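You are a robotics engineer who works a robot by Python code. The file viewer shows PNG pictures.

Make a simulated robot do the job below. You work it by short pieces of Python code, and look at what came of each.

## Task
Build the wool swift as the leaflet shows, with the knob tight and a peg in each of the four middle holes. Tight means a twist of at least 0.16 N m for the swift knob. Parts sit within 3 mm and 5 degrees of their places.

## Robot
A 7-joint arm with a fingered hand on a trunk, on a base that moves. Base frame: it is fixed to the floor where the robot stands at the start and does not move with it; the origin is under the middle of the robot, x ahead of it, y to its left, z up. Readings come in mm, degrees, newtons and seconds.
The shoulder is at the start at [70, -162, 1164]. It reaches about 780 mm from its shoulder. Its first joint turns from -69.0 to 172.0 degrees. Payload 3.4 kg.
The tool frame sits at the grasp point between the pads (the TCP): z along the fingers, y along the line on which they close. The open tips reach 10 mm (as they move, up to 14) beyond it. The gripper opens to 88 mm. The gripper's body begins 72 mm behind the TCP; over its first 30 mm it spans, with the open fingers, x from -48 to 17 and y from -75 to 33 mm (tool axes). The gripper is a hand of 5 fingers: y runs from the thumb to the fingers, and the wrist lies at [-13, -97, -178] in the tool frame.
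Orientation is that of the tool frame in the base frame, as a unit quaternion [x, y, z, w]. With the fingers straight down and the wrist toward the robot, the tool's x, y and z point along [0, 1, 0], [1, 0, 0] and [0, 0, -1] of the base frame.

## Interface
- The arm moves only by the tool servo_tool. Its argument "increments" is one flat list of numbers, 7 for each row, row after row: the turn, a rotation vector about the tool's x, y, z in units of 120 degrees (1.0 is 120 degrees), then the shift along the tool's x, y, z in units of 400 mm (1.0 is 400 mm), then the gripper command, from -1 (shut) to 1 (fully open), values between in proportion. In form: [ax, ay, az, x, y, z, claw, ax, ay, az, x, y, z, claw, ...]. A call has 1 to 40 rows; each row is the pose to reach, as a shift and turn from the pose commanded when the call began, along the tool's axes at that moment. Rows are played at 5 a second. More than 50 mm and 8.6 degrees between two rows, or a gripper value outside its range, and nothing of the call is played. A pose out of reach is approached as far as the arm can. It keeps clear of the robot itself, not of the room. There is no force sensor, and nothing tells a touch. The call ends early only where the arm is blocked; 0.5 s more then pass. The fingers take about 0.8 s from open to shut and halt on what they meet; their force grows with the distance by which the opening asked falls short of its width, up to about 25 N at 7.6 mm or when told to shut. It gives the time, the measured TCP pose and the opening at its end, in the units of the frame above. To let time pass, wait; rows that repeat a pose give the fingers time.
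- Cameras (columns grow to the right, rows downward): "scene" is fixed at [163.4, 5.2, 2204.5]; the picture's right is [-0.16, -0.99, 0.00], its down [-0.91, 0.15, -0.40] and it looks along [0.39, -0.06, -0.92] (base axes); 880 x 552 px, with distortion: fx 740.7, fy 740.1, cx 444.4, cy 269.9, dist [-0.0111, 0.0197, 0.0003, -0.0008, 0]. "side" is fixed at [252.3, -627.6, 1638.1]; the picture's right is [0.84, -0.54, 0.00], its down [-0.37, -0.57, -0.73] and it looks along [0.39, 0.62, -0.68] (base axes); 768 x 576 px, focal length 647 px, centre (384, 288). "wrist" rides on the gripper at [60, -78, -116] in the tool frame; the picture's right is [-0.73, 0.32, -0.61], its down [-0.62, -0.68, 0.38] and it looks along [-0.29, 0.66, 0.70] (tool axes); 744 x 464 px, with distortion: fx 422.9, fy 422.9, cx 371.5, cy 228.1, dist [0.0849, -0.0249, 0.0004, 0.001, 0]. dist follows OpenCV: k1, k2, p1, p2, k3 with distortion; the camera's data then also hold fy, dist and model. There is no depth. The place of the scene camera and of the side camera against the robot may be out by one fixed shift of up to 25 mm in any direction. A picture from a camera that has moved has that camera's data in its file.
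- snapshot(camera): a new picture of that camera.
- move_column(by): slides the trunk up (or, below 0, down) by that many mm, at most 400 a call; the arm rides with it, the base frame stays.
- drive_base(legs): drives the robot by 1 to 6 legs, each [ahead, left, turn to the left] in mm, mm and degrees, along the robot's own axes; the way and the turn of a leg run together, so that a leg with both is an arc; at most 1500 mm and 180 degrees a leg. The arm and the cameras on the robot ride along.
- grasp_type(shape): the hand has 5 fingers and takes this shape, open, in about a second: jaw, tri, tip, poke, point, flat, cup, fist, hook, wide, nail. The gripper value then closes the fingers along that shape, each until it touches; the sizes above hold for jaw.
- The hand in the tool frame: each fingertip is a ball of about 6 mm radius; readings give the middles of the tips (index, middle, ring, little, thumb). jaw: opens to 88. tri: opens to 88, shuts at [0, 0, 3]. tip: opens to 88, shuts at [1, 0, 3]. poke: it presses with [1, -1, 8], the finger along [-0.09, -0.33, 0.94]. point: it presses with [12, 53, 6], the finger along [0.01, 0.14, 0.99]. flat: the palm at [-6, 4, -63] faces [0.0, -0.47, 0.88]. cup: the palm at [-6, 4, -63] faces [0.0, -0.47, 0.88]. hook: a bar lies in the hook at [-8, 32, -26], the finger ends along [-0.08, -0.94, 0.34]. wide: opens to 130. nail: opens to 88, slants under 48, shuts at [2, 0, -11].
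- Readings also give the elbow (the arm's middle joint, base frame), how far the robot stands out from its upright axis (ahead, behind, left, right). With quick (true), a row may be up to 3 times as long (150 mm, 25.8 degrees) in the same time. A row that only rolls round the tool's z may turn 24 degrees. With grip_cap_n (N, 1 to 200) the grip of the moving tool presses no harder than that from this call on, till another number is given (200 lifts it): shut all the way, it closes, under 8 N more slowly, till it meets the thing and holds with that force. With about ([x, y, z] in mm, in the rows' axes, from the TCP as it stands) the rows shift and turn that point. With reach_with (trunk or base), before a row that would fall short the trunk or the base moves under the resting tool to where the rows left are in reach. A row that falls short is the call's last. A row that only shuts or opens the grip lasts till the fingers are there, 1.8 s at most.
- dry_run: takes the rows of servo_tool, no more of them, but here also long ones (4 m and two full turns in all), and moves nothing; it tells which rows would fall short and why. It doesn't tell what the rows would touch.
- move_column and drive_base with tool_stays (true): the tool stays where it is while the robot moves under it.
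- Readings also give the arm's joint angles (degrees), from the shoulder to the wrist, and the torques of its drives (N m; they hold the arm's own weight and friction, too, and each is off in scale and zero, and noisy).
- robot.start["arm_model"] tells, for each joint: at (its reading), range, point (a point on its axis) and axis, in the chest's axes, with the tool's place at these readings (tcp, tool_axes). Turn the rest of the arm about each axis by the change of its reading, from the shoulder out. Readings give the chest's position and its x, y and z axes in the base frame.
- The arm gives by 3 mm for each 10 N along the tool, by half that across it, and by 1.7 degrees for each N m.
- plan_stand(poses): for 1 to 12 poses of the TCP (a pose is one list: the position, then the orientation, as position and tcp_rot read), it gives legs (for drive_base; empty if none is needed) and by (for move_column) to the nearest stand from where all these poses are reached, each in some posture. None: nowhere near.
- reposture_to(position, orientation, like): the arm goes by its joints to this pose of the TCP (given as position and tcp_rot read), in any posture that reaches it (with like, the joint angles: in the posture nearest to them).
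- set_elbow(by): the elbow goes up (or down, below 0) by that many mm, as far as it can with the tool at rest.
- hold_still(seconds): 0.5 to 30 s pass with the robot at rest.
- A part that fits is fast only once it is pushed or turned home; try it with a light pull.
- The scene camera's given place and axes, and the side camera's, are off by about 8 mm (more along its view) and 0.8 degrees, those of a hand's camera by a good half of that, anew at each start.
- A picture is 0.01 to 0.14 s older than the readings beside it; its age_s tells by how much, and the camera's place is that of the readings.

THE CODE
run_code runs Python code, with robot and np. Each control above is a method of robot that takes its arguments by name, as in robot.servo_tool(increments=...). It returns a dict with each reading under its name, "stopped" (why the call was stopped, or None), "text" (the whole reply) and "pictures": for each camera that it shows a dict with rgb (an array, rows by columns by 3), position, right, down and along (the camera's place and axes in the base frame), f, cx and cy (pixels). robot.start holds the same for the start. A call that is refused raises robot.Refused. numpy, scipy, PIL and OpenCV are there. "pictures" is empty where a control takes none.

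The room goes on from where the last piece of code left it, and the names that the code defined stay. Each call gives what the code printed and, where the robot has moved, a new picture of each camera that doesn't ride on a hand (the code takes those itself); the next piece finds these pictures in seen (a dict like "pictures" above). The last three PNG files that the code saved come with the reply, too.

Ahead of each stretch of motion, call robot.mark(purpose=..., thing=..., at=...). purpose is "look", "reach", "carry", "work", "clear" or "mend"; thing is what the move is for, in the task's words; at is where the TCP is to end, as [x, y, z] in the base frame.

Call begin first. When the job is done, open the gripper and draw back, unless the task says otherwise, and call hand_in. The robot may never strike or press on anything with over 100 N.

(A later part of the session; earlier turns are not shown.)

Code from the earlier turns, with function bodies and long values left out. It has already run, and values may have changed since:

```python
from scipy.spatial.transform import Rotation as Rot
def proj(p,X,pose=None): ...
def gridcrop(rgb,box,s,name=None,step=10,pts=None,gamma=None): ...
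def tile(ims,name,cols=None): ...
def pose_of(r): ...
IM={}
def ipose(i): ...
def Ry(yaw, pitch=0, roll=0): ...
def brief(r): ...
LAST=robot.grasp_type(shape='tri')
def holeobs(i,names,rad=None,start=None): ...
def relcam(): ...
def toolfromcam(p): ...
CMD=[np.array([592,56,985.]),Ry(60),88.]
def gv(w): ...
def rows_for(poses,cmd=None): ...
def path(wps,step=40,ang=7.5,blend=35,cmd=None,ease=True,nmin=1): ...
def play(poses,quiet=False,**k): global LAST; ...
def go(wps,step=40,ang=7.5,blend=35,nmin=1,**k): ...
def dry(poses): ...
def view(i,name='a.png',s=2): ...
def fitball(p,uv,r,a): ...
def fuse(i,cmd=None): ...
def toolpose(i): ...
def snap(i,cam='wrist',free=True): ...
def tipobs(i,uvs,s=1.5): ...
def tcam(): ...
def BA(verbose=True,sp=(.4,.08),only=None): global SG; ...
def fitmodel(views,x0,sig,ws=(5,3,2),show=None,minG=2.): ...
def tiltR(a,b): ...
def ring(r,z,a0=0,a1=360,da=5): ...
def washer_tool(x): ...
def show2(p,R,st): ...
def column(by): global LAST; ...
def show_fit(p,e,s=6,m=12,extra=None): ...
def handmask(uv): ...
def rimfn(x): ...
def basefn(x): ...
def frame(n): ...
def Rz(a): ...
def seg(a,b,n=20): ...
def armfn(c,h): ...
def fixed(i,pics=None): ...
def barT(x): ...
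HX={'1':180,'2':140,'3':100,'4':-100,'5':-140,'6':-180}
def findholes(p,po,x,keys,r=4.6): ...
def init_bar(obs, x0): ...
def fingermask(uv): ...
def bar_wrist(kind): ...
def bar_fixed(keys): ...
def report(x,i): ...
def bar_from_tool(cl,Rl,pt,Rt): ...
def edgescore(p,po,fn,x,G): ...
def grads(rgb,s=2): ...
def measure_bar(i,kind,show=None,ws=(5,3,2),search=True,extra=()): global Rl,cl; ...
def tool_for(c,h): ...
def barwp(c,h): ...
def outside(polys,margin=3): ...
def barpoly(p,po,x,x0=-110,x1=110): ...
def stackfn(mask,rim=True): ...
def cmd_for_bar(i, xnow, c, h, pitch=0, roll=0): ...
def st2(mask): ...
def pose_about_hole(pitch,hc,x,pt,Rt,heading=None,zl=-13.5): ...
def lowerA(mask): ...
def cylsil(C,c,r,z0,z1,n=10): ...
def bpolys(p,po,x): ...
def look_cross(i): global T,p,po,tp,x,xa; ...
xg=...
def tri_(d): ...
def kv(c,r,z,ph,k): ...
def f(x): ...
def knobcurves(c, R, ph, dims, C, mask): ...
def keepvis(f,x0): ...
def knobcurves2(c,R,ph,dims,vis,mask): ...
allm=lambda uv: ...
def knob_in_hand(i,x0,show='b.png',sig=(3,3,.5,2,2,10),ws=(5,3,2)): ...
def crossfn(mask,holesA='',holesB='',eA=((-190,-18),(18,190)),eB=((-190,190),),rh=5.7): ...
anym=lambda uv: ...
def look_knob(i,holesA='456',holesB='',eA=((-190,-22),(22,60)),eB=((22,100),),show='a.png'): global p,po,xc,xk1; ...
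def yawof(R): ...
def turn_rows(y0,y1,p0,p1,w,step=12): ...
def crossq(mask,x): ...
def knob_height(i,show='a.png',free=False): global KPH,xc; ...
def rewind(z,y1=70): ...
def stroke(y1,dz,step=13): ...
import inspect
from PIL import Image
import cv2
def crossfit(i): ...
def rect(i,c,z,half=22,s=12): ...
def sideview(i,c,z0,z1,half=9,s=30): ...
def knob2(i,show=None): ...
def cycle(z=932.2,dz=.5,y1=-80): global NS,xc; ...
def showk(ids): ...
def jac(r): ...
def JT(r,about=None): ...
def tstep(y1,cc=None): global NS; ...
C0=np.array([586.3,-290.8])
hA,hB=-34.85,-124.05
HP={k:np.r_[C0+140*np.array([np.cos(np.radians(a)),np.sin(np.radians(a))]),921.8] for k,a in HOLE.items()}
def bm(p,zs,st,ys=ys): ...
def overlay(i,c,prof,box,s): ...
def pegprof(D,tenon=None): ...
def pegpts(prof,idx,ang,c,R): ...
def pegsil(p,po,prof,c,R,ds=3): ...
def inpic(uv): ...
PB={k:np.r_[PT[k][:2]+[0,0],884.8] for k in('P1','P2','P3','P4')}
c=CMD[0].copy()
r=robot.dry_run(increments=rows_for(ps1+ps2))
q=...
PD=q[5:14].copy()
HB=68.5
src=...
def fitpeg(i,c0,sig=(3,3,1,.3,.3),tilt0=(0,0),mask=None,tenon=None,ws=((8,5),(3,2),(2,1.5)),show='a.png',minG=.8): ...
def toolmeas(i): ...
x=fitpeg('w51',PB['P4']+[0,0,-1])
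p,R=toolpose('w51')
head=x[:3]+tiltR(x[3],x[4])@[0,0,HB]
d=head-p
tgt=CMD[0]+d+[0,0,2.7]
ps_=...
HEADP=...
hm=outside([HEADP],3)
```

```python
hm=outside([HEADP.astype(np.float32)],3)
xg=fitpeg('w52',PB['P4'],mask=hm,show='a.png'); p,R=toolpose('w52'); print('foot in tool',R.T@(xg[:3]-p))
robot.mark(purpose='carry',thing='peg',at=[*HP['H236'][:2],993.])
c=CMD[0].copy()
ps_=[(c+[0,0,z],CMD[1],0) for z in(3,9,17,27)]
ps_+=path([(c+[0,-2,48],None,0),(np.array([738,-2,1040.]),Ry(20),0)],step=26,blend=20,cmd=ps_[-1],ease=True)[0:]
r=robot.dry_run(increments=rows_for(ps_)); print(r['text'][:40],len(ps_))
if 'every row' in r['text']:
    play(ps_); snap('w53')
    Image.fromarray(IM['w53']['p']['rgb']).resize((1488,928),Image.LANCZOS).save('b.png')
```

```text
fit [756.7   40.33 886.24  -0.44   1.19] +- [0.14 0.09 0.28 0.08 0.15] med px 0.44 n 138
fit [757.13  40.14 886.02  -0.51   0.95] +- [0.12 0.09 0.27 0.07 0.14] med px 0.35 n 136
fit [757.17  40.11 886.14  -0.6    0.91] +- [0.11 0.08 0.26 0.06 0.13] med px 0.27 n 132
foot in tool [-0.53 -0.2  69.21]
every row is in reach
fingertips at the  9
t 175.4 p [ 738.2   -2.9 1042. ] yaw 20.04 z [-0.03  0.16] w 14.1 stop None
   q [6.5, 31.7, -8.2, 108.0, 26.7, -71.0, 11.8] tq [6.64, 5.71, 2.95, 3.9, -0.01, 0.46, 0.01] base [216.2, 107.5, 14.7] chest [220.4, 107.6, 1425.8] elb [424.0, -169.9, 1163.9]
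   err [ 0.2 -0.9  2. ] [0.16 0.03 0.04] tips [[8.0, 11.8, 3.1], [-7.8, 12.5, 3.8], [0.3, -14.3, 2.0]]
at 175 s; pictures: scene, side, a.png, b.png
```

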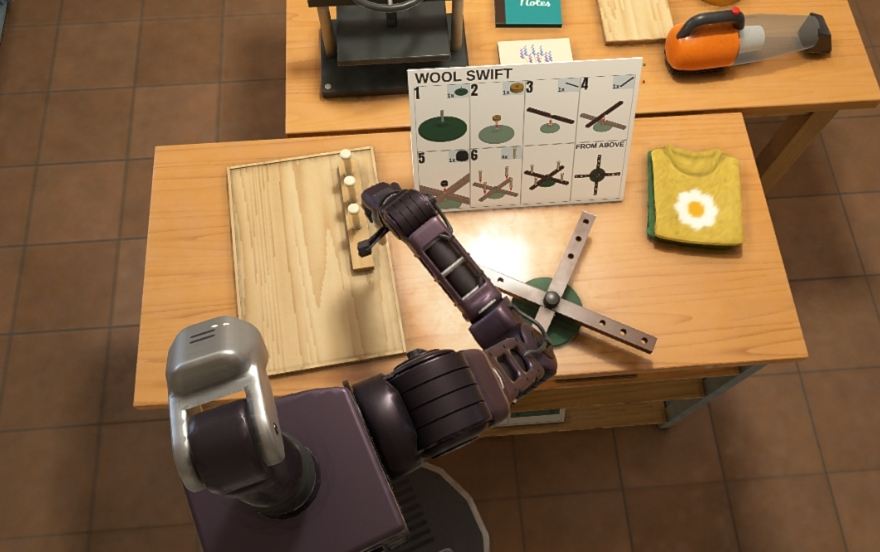

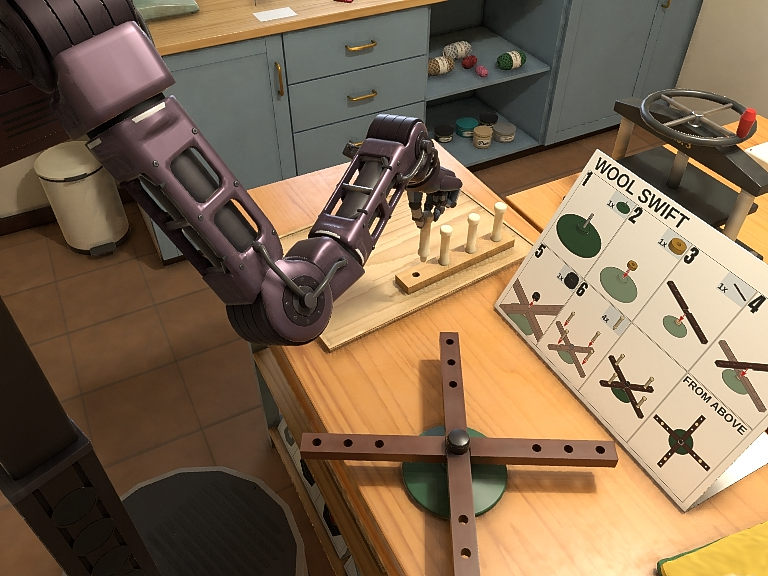

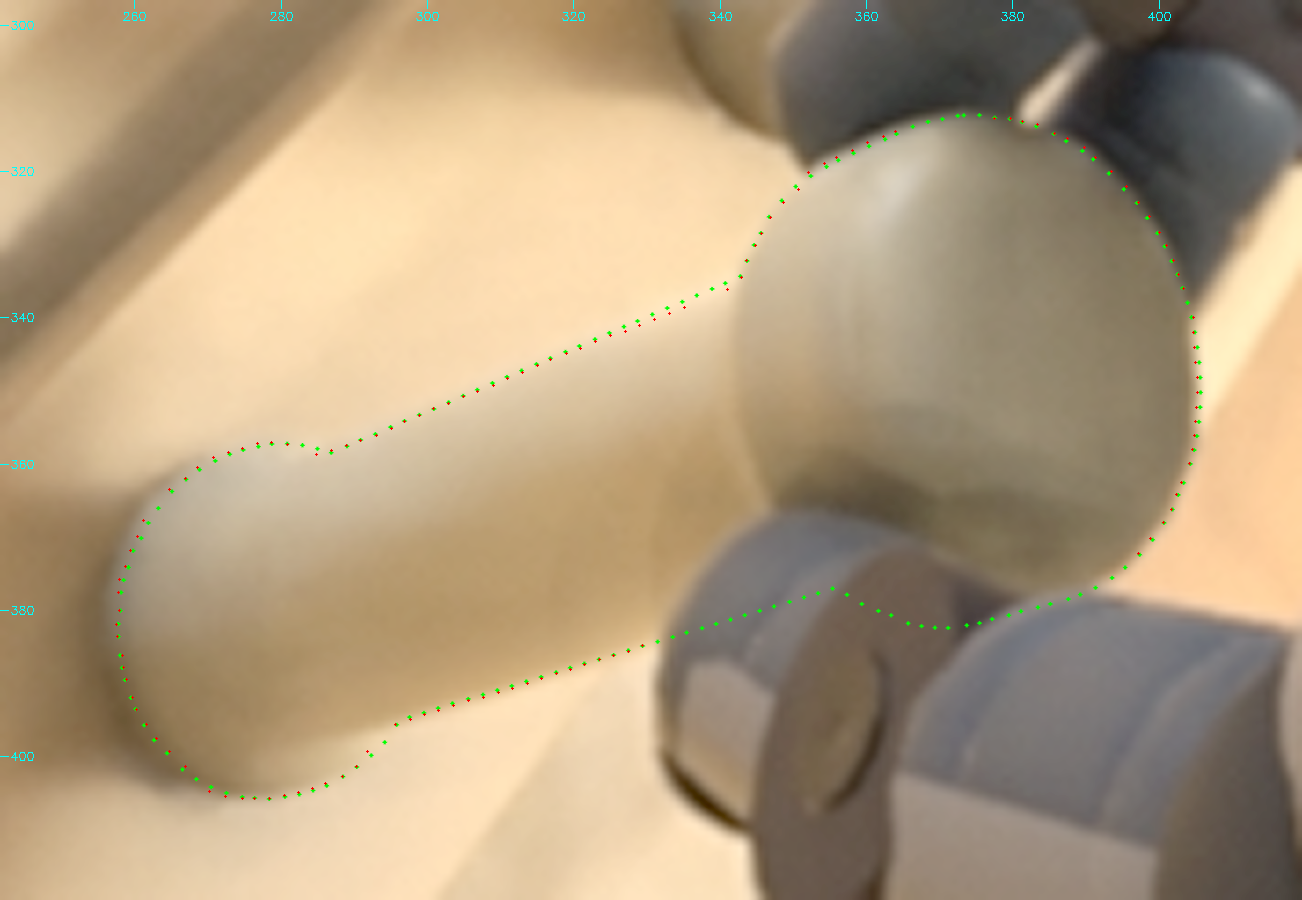

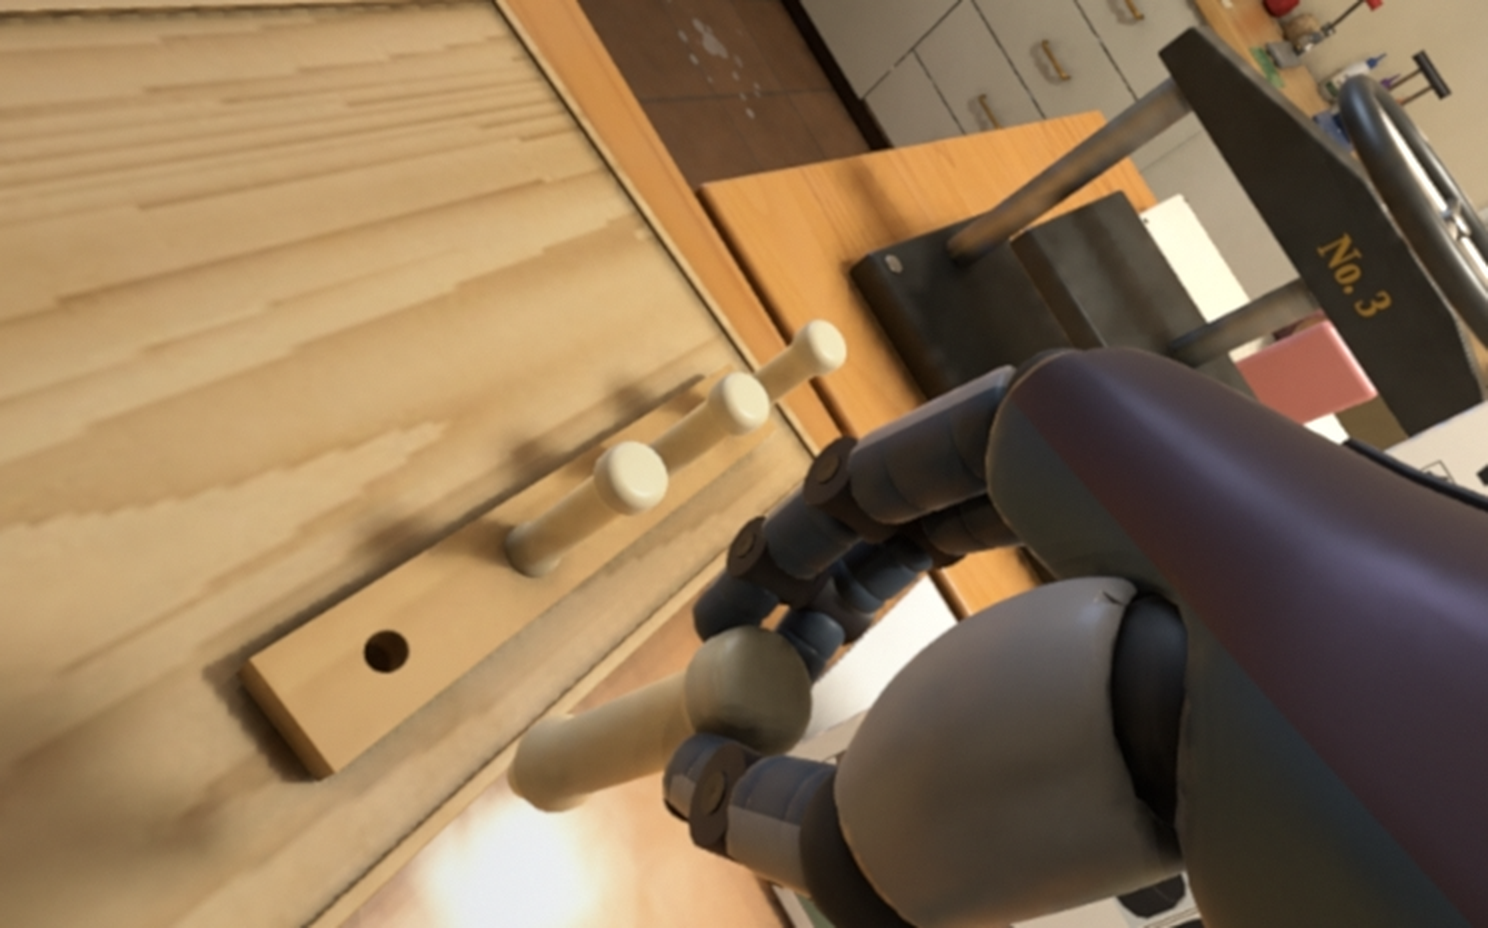

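```python
fixed('f53')
p,R=toolpose('w53')
x=fitpeg('w53',p+R@np.array([-.5,-.2,70.]),sig=(2,2,.7,1,1),mask=hm,tenon=(5.3,13,1),ws=((4,3),(2,1.5)),show='a.png')
print('foot in tool',R.T@(x[:3]-p),'axis',R.T@tiltR(x[3],x[4])[:,2])
ps=IM['f53side']['p'];po=ipose('f53side'); I,A=pegsil(ps,po,pegprof(PD,(5.3,13,1)),x[:3],tiltR(x[3],x[4]),ds=2)
uv=proj(ps,pegpts(pegprof(PD,(5.3,13,1)),I,A,x[:3],tiltR(x[3],x[4])),po)
tile([gridcrop(ps['rgb'],(405,210,445,285),11,gamma=1.3,pts=uv,step=10),gridcrop(IM['w53']['p']['rgb'],(240,345,310,420),11,gamma=1.,step=10)],'b.png')
```

```text
fit [737.04  -3.05 971.33  -0.27   2.08] +- [0.13 0.08 0.26 0.06 0.13] med px 0.36 n 139
fit [737.1   -3.09 971.18  -0.22   2.13] +- [0.13 0.07 0.25 0.06 0.12] med px 0.27 n 131
foot in tool [-0.31 -0.94 69.73] axis [-0.01  0.04 -1.  ]
at 175 s; pictures: a.png, b.png
```

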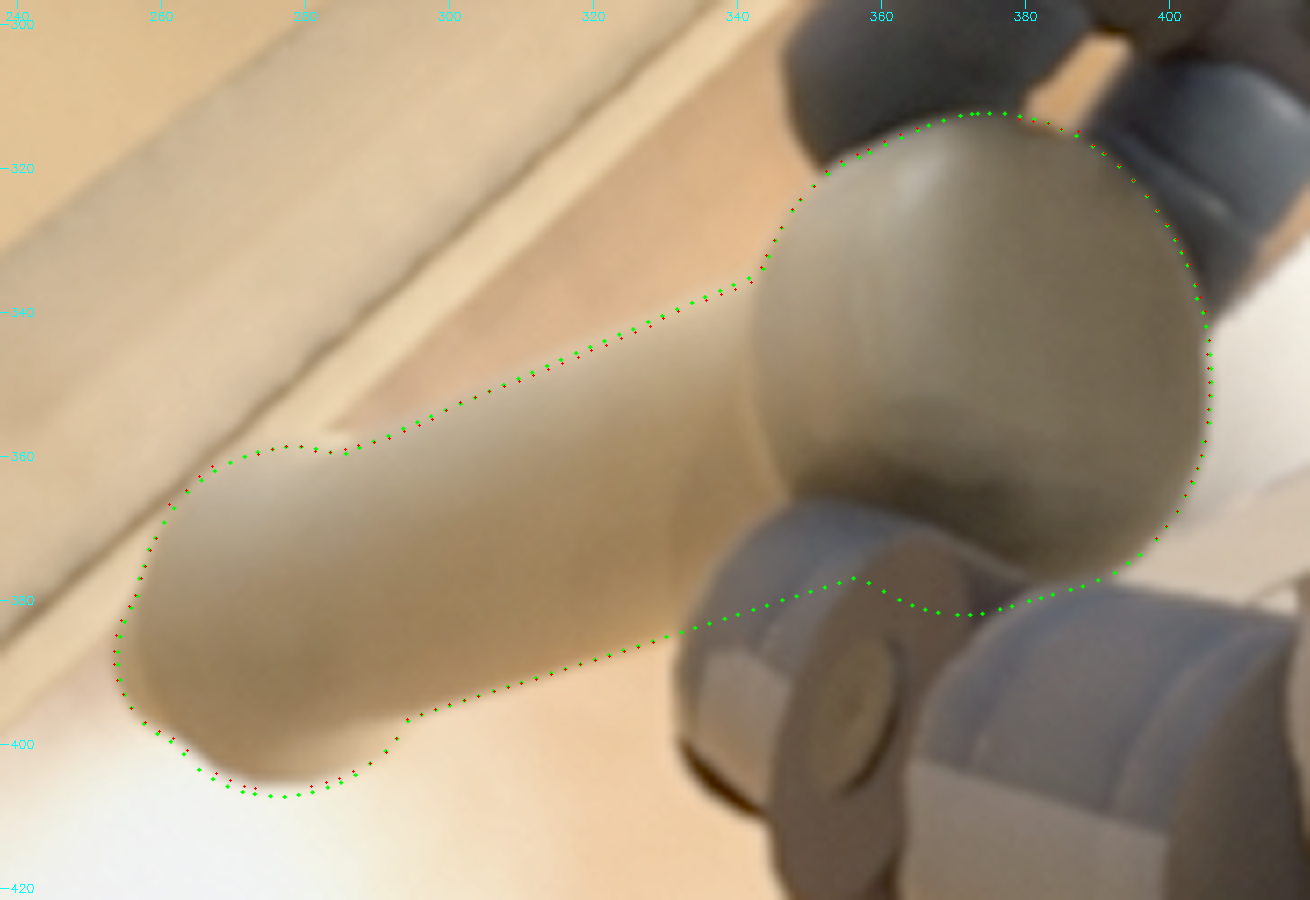

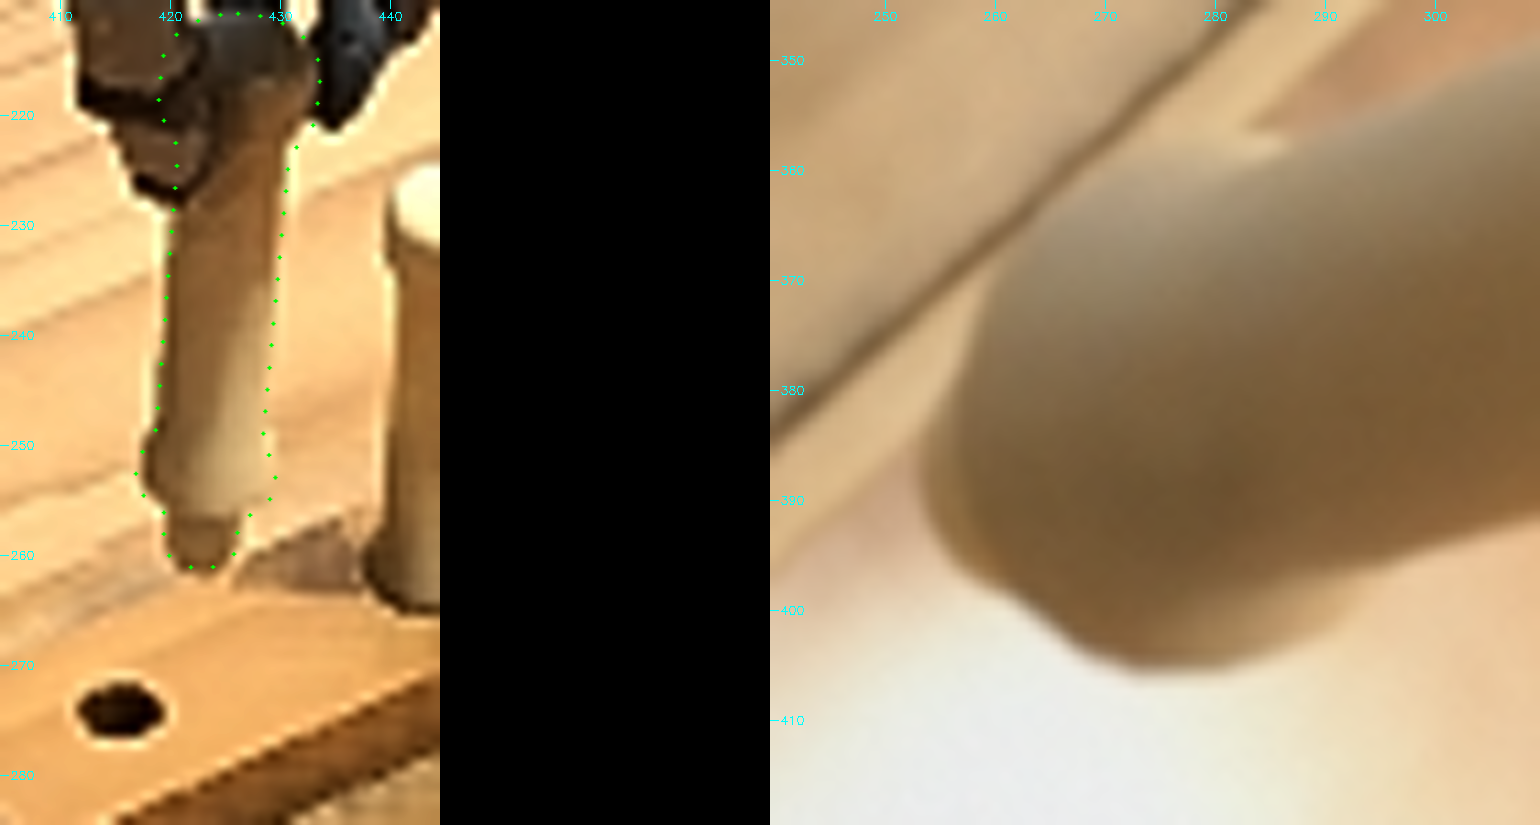

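```python
def drive(leg):
    global LAST
    b0=LAST['robot x, y, heading']; LAST=robot.drive_base(legs=[leg]); b1=LAST['robot x, y, heading']
    Q=Rz(b1[2]-b0[2]); CMD[0]=Q@(CMD[0]-[b0[0],b0[1],0])+[b1[0],b1[1],0]; CMD[1]=Q@CMD[1]
    brief(LAST); p,R=pose_of(LAST); print('   err',p-CMD[0],np.degrees(Rot.from_matrix(R@CMD[1].T).as_rotvec()))
drive([0,0,-19])
snap('w54')
xh=crossfit('w50'); print(xh)
p,R=toolpose('w54')
x=fitpeg('w54',p+R@np.array([-.5,-.5,70.5]),sig=(2,2,.3,1,1),mask=hm,tenon=(5.2,13.5,1.2),ws=((4,3),(2,1.5)),show='a.png')
print('foot in tool',R.T@(x[:3]-p),'axis',R.T@tiltR(x[3],x[4])[:,2])
Image.fromarray(IM['w54']['p']['rgb']).resize((1116,696),Image.LANCZOS).save('b.png')
```

```text
t 177.0 p [ 676.2 -161.8 1042.7] yaw 1.62 z [-0.08 -0.08] w 14.1 stop None
   q [6.7, 31.7, -8.4, 108.1, 26.4, -71.3, 11.9] tq [6.78, 4.92, 2.63, 3.91, -0.13, 0.6, -0.02] base [220.7, 106.9, -3.7] chest [220.1, 107.6, 1425.8] elb [326.1, -221.0, 1162.6]
   err [-5.06 -0.09  2.7 ] [-0.08  0.08  0.02]
fit [ 587.21 -289.01  920.84  -34.9  -124.2     0.04   -0.09] +- [0.08 0.08 0.18 0.03 0.07 0.11 0.09] med px 0.14 n 160
[ 587.21 -289.01  920.84  -34.9  -124.2     0.04   -0.09]
fit [ 678.19 -162.24  971.11    0.39    1.9 ] +- [0.1  0.09 0.22 0.08 0.11] med px 0.32 n 136
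fit [ 678.05 -162.17  971.32    0.37    2.03] +- [0.09 0.08 0.21 0.07 0.1 ] med px 0.25 n 139
foot in tool [-0.31 -0.53 69.93] axis [-0.01  0.03 -1.  ]
at 177 s; pictures: scene, side, a.png, b.png
```

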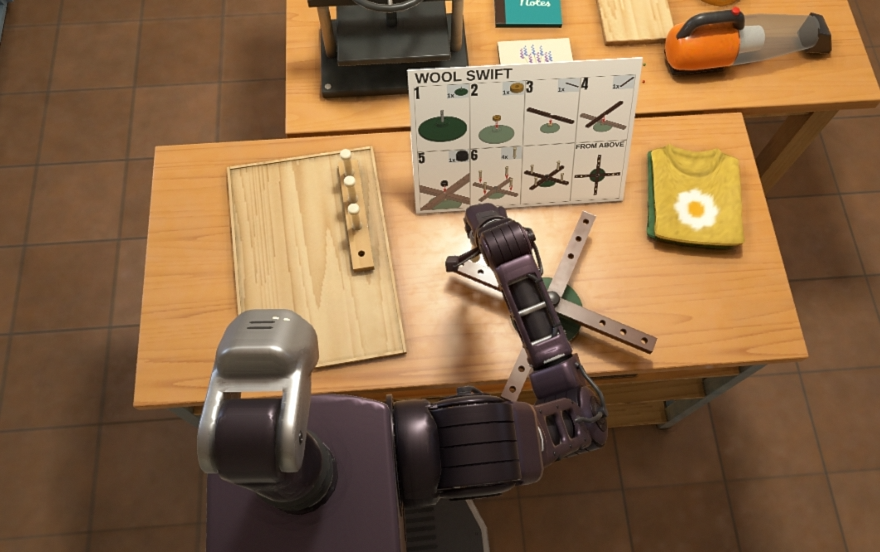

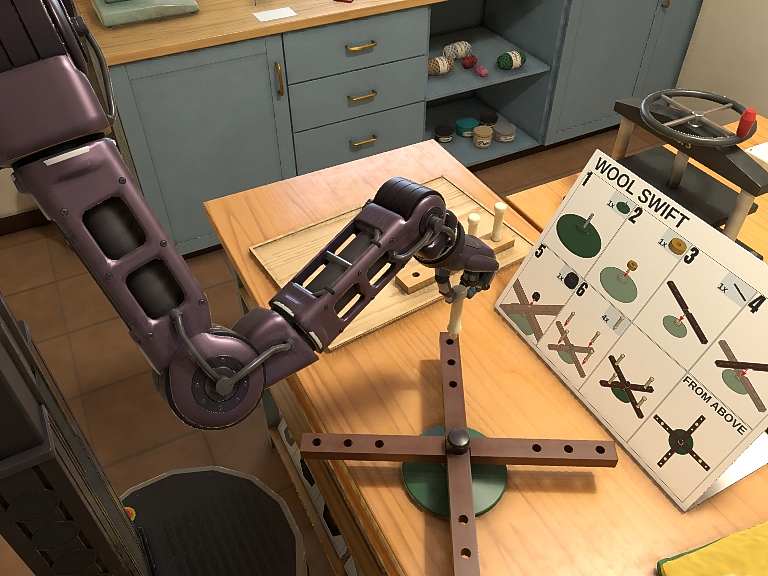

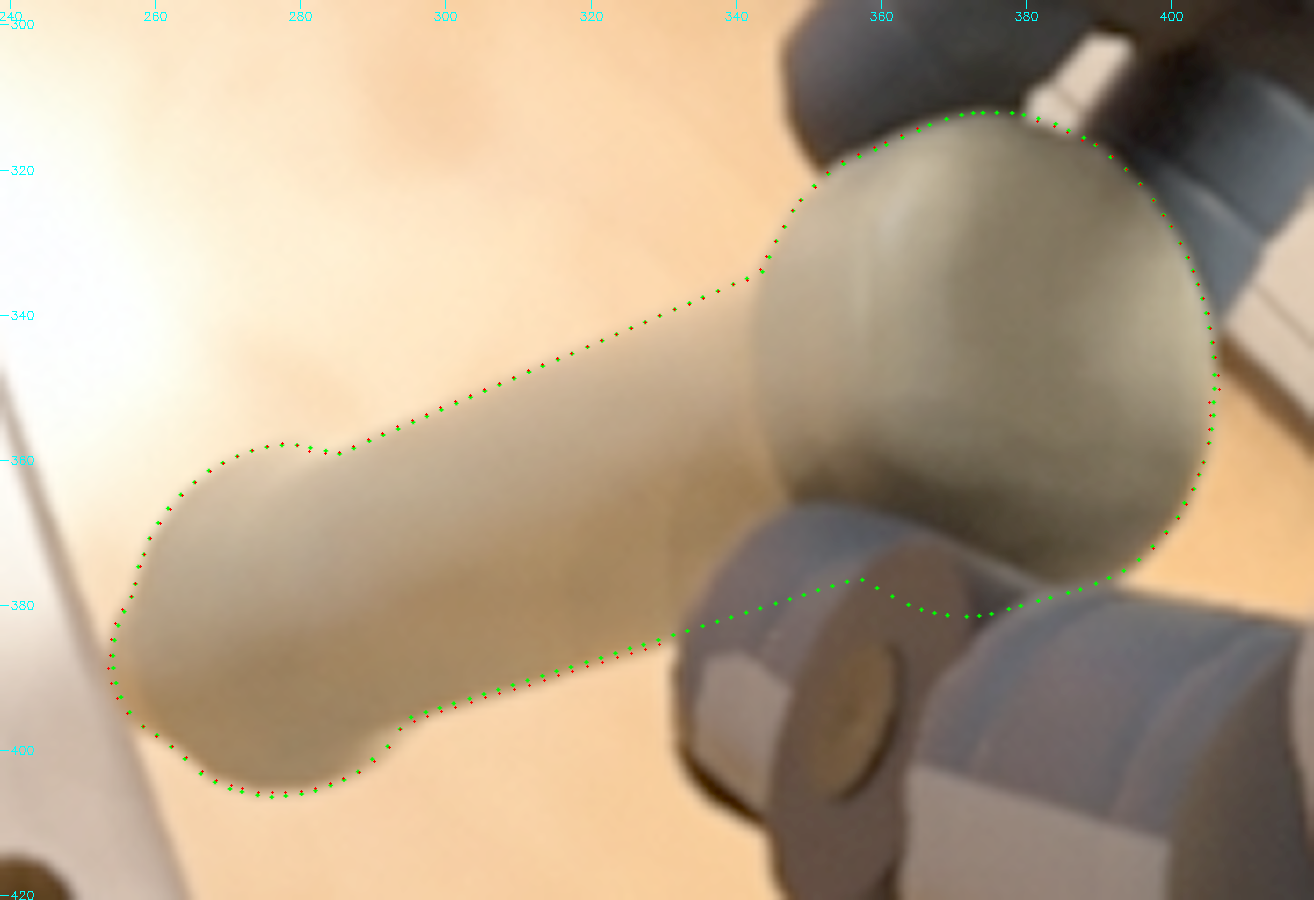

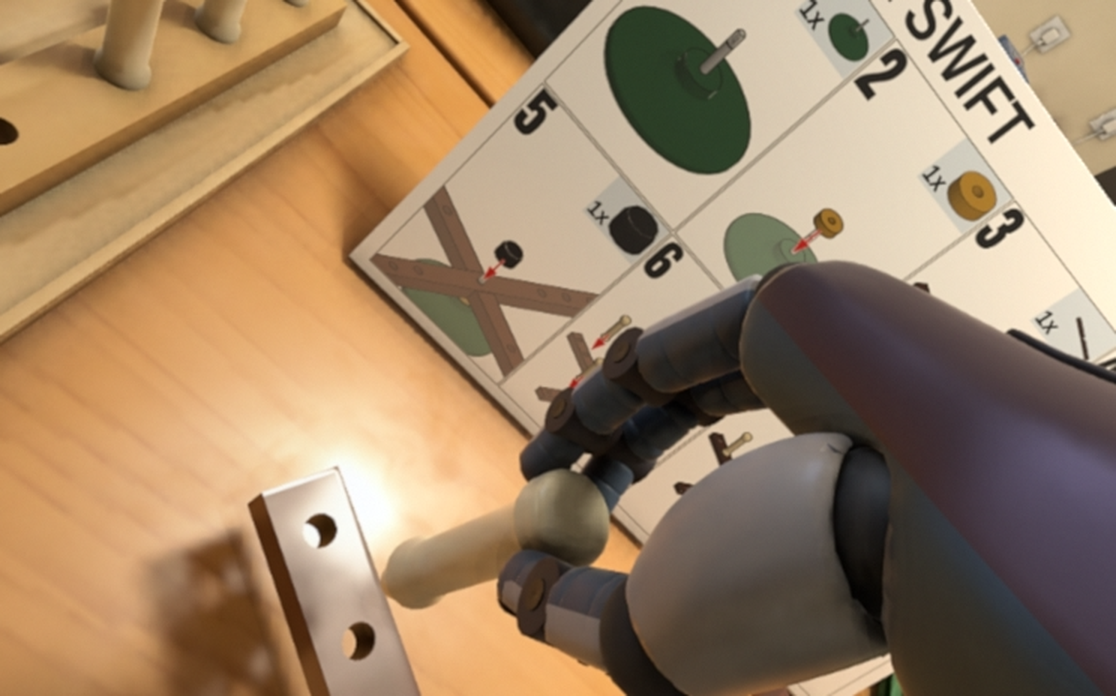

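```python
CMD[0]=pose_of(LAST)[0]-[0,-1,2.3]
TEN=(5.2,13.5,1.2)
AXB=np.array([-.003,.005,0])   # small bias of the axis fit, seen on the standing peg
def pegtool(i,x):
    p,R=toolpose(i); return R.T@(x[:3]-p),R.T@tiltR(x[3],x[4])[:,2]
def upright(yaw,ax):
    R=Ry(yaw); a=R@ax; a/=np.linalg.norm(a); v=np.cross(a,[0,0,1.]); return Rot.from_rotvec(v).as_matrix()@R
ft,ax=pegtool('w54',x); ax=ax-AXB; ft=ft+[0,0,.4]
Rt=upright(-20,ax); tip=ft-ax*TEN[1]
tg=HP['H236']+[0,0,8]-Rt@tip-[0,-1,2.2]; print(tg,ft,ax)
ps_=path([(np.array([560,-330,1042.]),upright(-12,ax),0),(tg+[3,4,20],Rt,0),(tg,Rt,0)],step=42,blend=40)
r=robot.dry_run(increments=rows_for(ps_)); print(r['text'][:40],len(ps_)); print(np.array([a[0] for a in ps_]))
if 'every row' in r['text']:
    play(ps_); snap('w55')
    Image.fromarray(IM['w55']['p']['rgb']).resize((1488,928),Image.LANCZOS).save('b.png')
```

```text
[ 506.74 -404.58 1011.41] [-0.31 -0.53 70.33] [-0.01  0.03 -1.  ]
every row is in reach
fingertips at the  9
[[ 664.61 -177.67 1040.56]
 [ 641.44 -211.41 1040.88]
 [ 618.27 -245.15 1041.2 ]
 [ 595.1  -278.89 1041.52]
 [ 571.9  -312.61 1041.55]
 [ 548.49 -346.1  1039.25]
 [ 524.96 -379.21 1034.28]
 [ 509.45 -400.92 1024.79]
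 [ 506.74 -404.58 1011.41]]
t 180.0 p [ 508.8 -404.6 1015.9] yaw -19.87 z [ 1.43 -1.24] w 13.9 stop None
   q [-31.7, 42.3, 30.8, 98.3, 48.8, -47.5, 0.2] tq [0.32, 8.78, 4.15, 3.09, 0.05, 0.52, 0.01] base [220.6, 106.9, -3.7] chest [219.8, 106.1, 1425.0] elb [173.5, -272.5, 1225.5]
   err [ 2.06 -0.02  4.49] [-0.34  0.02  0.11] tips [[8.0, 11.8, 3.1], [-8.2, 12.8, 2.4], [0.3, -14.3, 2.0]]
at 180 s; pictures: scene, side, b.png
```

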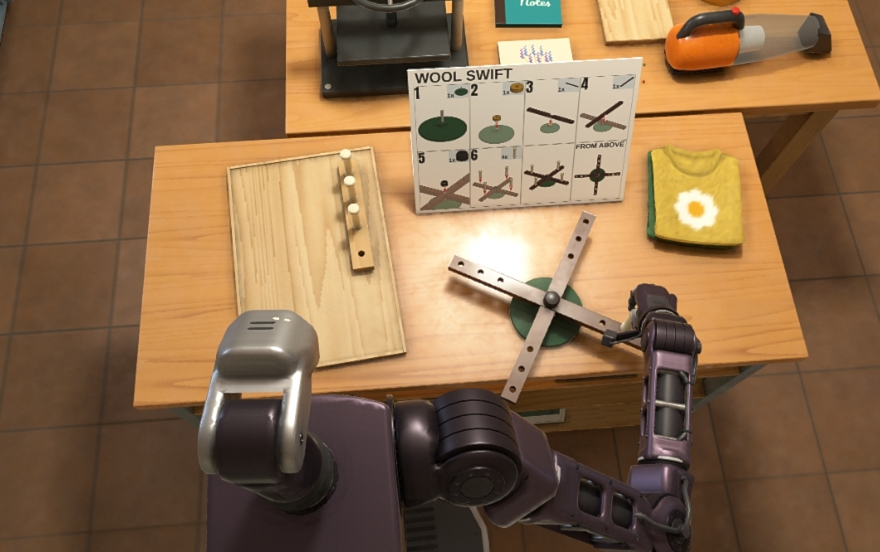

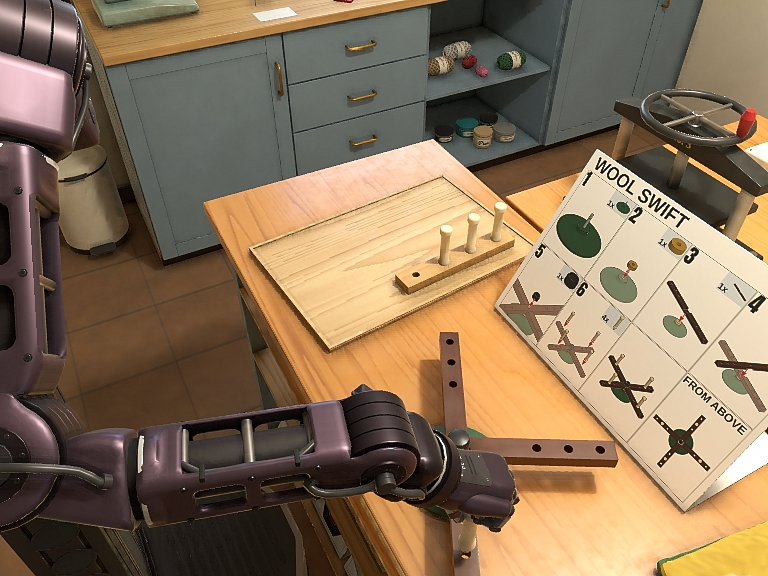

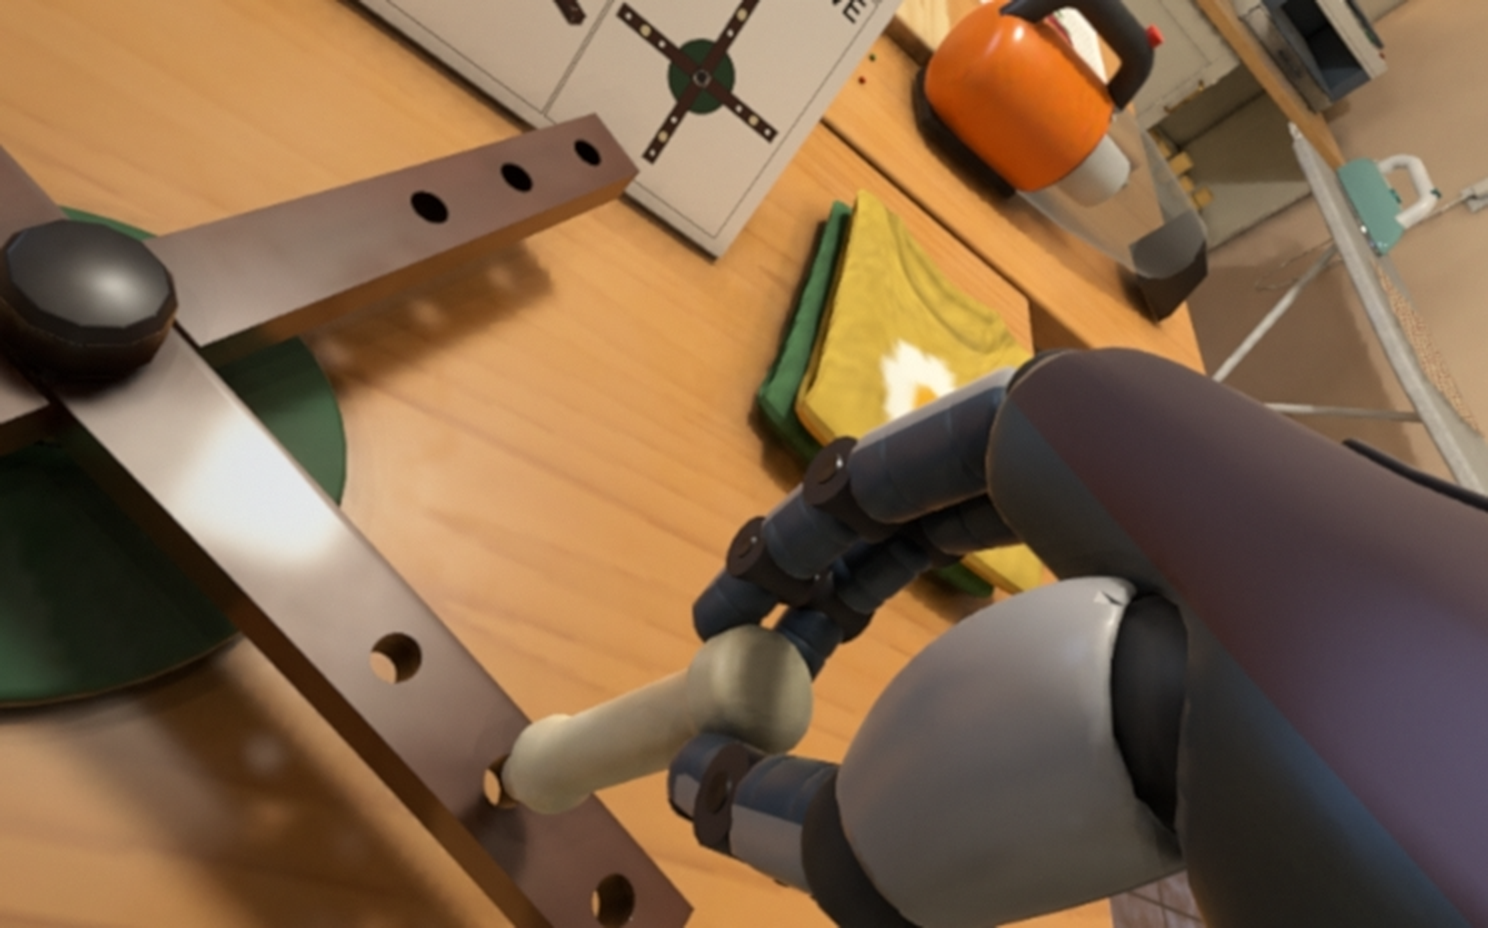

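```python
print(HX)
PEGP=np.array([[250,388],[254,372],[262,358],[280,354],[342,332],[352,318],[400,312],[410,350],[400,380],[335,388],[295,398],[280,410],[262,406]],np.float32)
KEY={'H-35':(3,140),'H145':(3,-140),'H55':(4,-140),'H236':(4,140)}
def holepos(x,k):
    j,s=KEY[k]; return x[:3]+tiltR(x[5],x[6])@Rz(x[j])@[s,0,0]
def polyof(i,c,prof):
    p=IM[i]['p'];po=ipose(i); P=np.vstack([ring(r,z,0,345,15)+c for r,z in prof]); Y=(P-po[0])@po[1]
    if Y[:,2].min()<20 or np.abs(Y[:,:2]/Y[:,2:]).min(0).max()>1.3: return None
    return cv2.convexHull(proj(p,P,po).astype(np.float32))[:,0]
PLACED=[]
def crossfit2(i,x0,show='a.png',held=True,sig=(2,2,1,1.5,1.5,.2,.2),ws=(7,3,2)):
    p=IM[i]['p'];po=ipose(i); polys=[HEADP.astype(np.float32)]+([PEGP] if held else [])
    for c,prof in [(x0[:3],[(15.5,0),(15.5,19)])]+[(holepos(x0,k),[(11,0),(12,76)]) for k in PLACED]:
        q=polyof(i,c,prof)
        if q is not None: polys.append(q)
    m=outside(polys,2); mm=lambda uv:m(uv)&inpic(uv)
    def allc(x):
        cs=crossfn(mm,'123456','123456',((-195,-18),(18,195)),((-195,-18),(18,195)))(x)
        return [(X,{k:v for k,v in o.items() if k not in('pol','out')}) for X,o in cs]
    keep=[]
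    for k,(X,o) in enumerate(allc(x0)):
        Y=(X-po[0])@po[1]
        if Y[:,2].min()>25 and np.abs(Y[:,:2]/Y[:,2:]).max()<1.8 and mm(proj(p,X,po)).sum()>2: keep.append(k)
    fn=lambda x:[c for k,c in enumerate(allc(x)) if k in keep]
    return fitmodel([(p,po,fn)],x0,sig,ws=ws,minG=.8,show=show)
XC=np.r_[C0,921.8,hA,hB,0,0]
def look_hole(i,k,zf=70.3,zs=.4):
    p,R=toolpose(i); dz=p[2]-IM[i]['r']['position'][2]
    xx=crossfit2(i,XC+[0,0,dz,0,0,0,0]); h=holepos(xx,k)
    a=R@ax; x=fitpeg(i,p+R@np.r_[ft[:2],zf],sig=(2,2,zs,1.5,1.5),tilt0=np.degrees([-a[1],a[0]]),mask=hm,tenon=TEN,ws=((4,3),(2,1.5)),show='b.png')
    a=tiltR(x[3],x[4])[:,2]; t=x[:3]-a*TEN[1]
    print('hole',h,'tip-hole',t-h,'foot-hole',x[:3]-h,'tilt',x[3:],'in tool',*pegtool(i,x)); return xx,x,t-h
xx,x,d=look_hole('w55','H236')
```

```text
{'1': 180, '2': 140, '3': 100, '4': -100, '5': -140, '6': -180}
fit [ 587.47 -290.16  919.43  -35.01 -124.15   -0.28    0.04] +- [0.11 0.08 0.21 0.04 0.06 0.11 0.05] med px 0.17 n 214
fit [ 508.22 -404.86  944.21    0.91    0.54] +- [0.07 0.12 0.24 0.12 0.09] med px 0.42 n 137
fit [ 508.15 -404.68  944.12    1.14    0.69] +- [0.07 0.12 0.23 0.1  0.08] med px 0.30 n 137
hole [ 508.89 -406.03  920.06] tip-hole [-0.9   1.62 10.56] foot-hole [-0.74  1.35 24.06] tilt [1.14 0.69] in tool [ 0.85 -1.51 69.49] [-0.02  0.05 -1.  ]
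at 180 s; pictures: a.png, b.png
```

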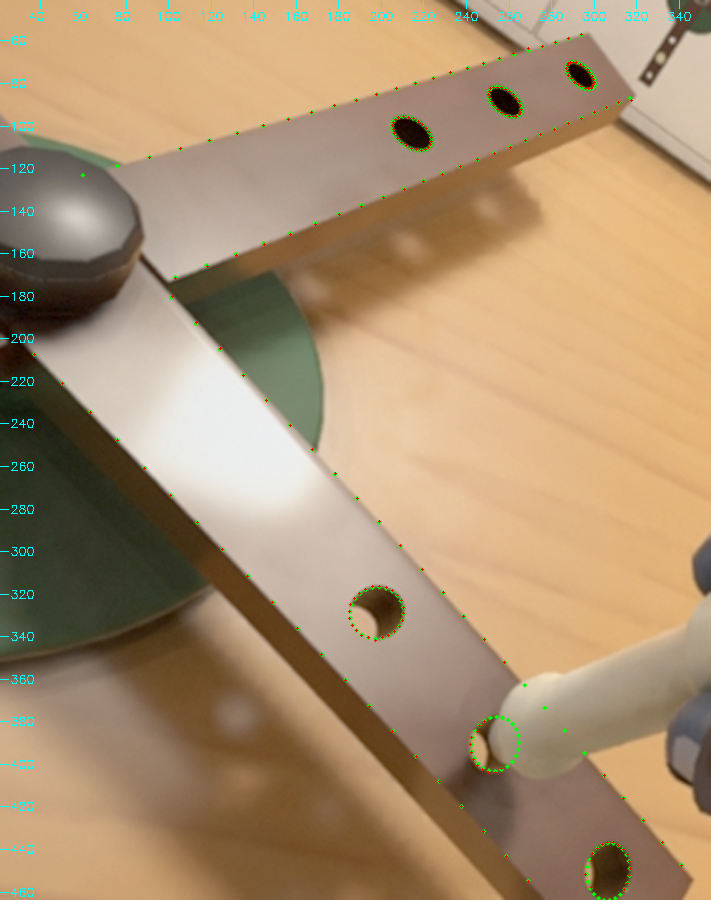

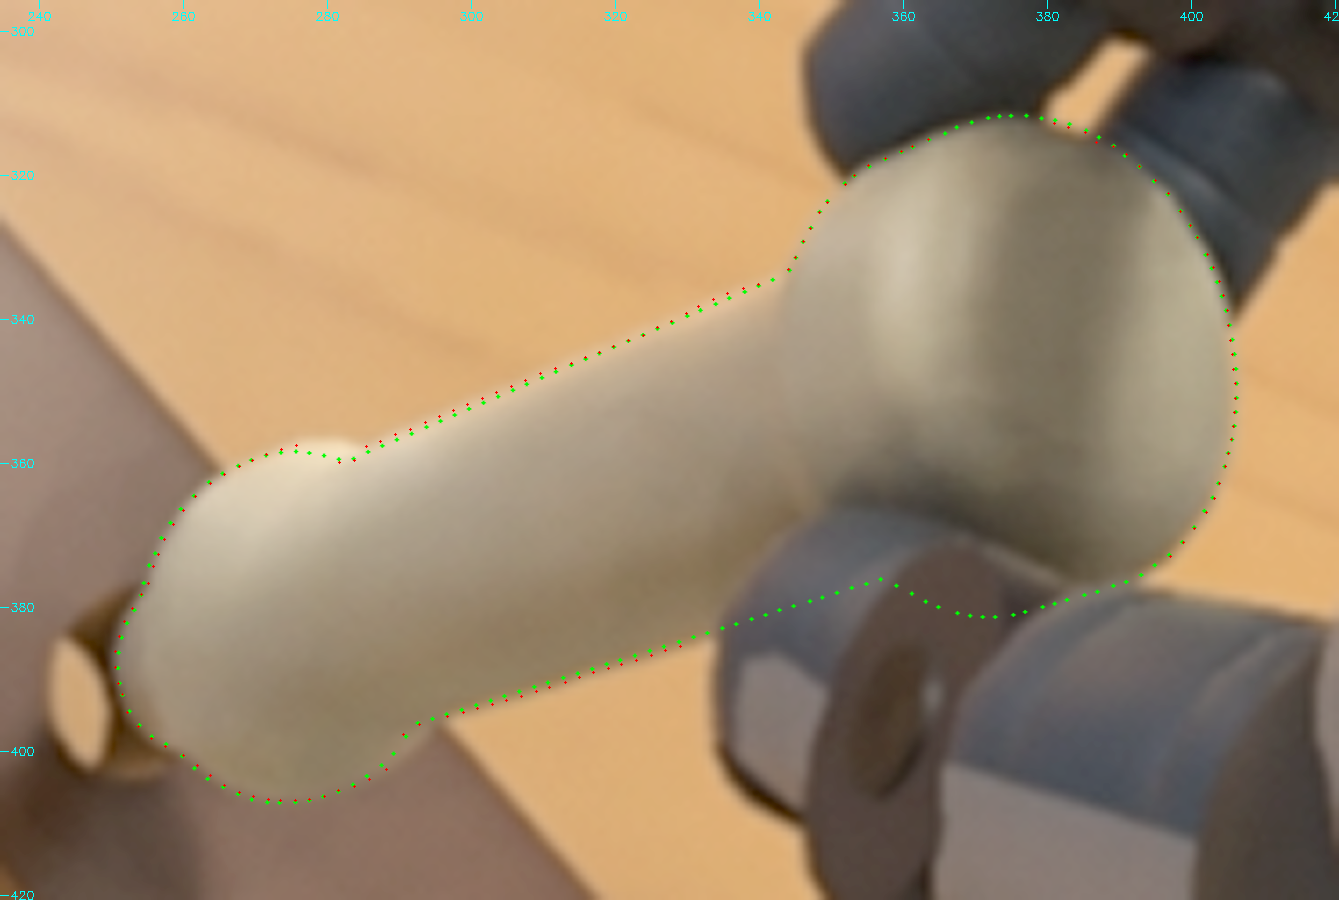

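```python
fixed('f55')
def sidecheck(i,xx,x,k,cam='side',show='a.png',half=(22,30)):
    ps=IM[i+cam]['p'];po=ipose(i+cam); h=holepos(xx,k); off=np.array([0,0,921.8-h[2]])
    prof=pegprof(PD,TEN); Rp=tiltR(x[3],x[4]); I,A=pegsil(ps,po,prof,x[:3]+off,Rp,ds=2)
    j,s=KEY[k]; u=Rz(xx[j])@[np.sign(s),0,0]; v=np.cross([0,0,1],u)
    P=[pegpts(prof,I,A,x[:3]+off,Rp)]+[ring(5.7,0,0,340,20)+h+off+u*d_ for d_ in(-40,0,40)]+[seg(h+off+v*e-50*u,h+off+v*e+55*u,30) for e in(-13.93,13.93)]
    uv=proj(ps,np.vstack(P),po); c=proj(ps,(h+off+[0,0,10])[None],po)[0].astype(int)
    H,W=ps['rgb'].shape[:2]
    box=(c[0]-half[0],c[1]-half[1]-15,c[0]+half[0],min(H,c[1]+half[1]))
    tile([gridcrop(ps['rgb'],box,13,gamma=.7,pts=uv,step=10),gridcrop(ps['rgb'],box,13,gamma=.7,step=10)],show)
    print('side right axis',po[1][:,0],'mm/px',np.linalg.norm(po[0]-h)/647)
sidecheck('f55',xx,x,'H236')
```

```text
side right axis [ 0.84 -0.55 -0.  ] mm/px 1.2132367095881529
at 180 s; pictures: a.png
```

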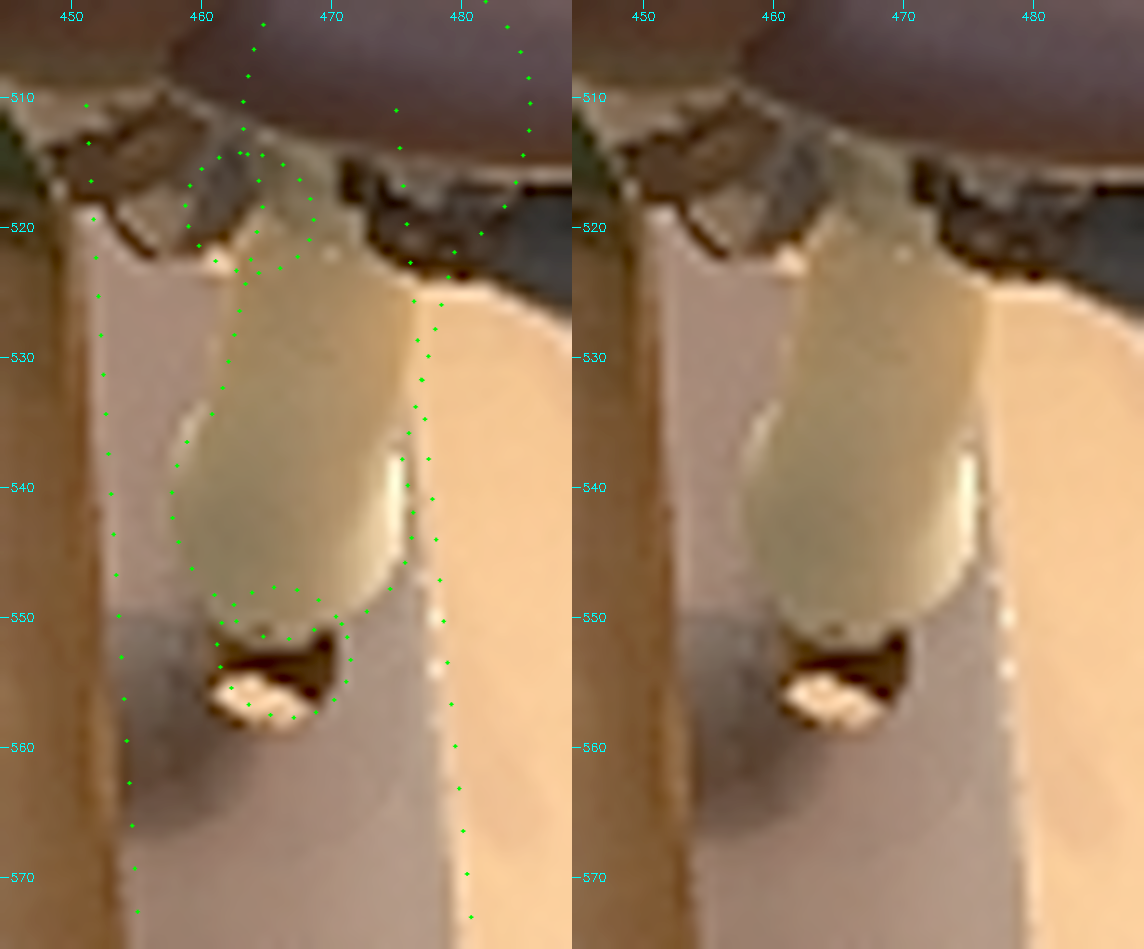

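```python
def corr(dxy,dz,tilt=(0,0),n=2,tipz=84.):
    # shift the tenon's tip by (dxy,dz), turning the hand about it by -tilt
    c,R0=CMD[0].copy(),CMD[1].copy(); t=c+R0@[0,0,tipz]; out=[]
    for k in range(1,n+1):
        f=k/n; g=min(1,f*1.5); Q=tiltR(-tilt[0]*g,-tilt[1]*g)
        out.append((t+np.r_[np.array(dxy)*g,dz*f]+Q@(c-t),Q@R0,0))
    return out
play(corr([.6,-1.3],-8.3,(.7,.4))); snap('w56'); fixed
xx,x,d=look_hole('w56','H236')
```

```text
t 180.8 p [ 507.6 -403.9 1007.2] yaw -19.86 z [ 1.92 -1.73] w 13.9 stop None
   q [-31.1, 41.5, 29.8, 97.1, 48.0, -45.7, -0.6] tq [1.27, 8.83, 4.0, 2.9, 0.02, 0.59, -0.01] base [220.6, 106.9, -3.7] chest [219.7, 106.1, 1425.0] elb [172.0, -265.2, 1221.0]
   err [0.85 0.96 4.13] [-0.14 -0.07  0.11] tips [[8.0, 11.8, 3.1], [-8.2, 12.8, 2.4], [0.3, -14.3, 2.0]]
fit [ 587.25 -290.4   919.61  -35.05 -124.16   -0.27   -0.02] +- [0.12 0.08 0.2  0.04 0.06 0.1  0.05] med px 0.18 n 205
fit [ 508.24 -404.99  935.66    0.46   -0.16] +- [0.07 0.12 0.23 0.12 0.09] med px 0.39 n 136
fit [ 508.25 -404.92  935.54    0.6    -0.07] +- [0.07 0.12 0.23 0.1  0.08] med px 0.23 n 134
hole [ 508.65 -406.25  920.13] tip-hole [-0.38  1.47  1.91] foot-hole [-0.4   1.33 15.41] tilt [ 0.6  -0.07] in tool [ 1.17 -1.39 69.38] [-0.03  0.04 -1.  ]
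at 181 s; pictures: scene, side, a.png, b.png
```

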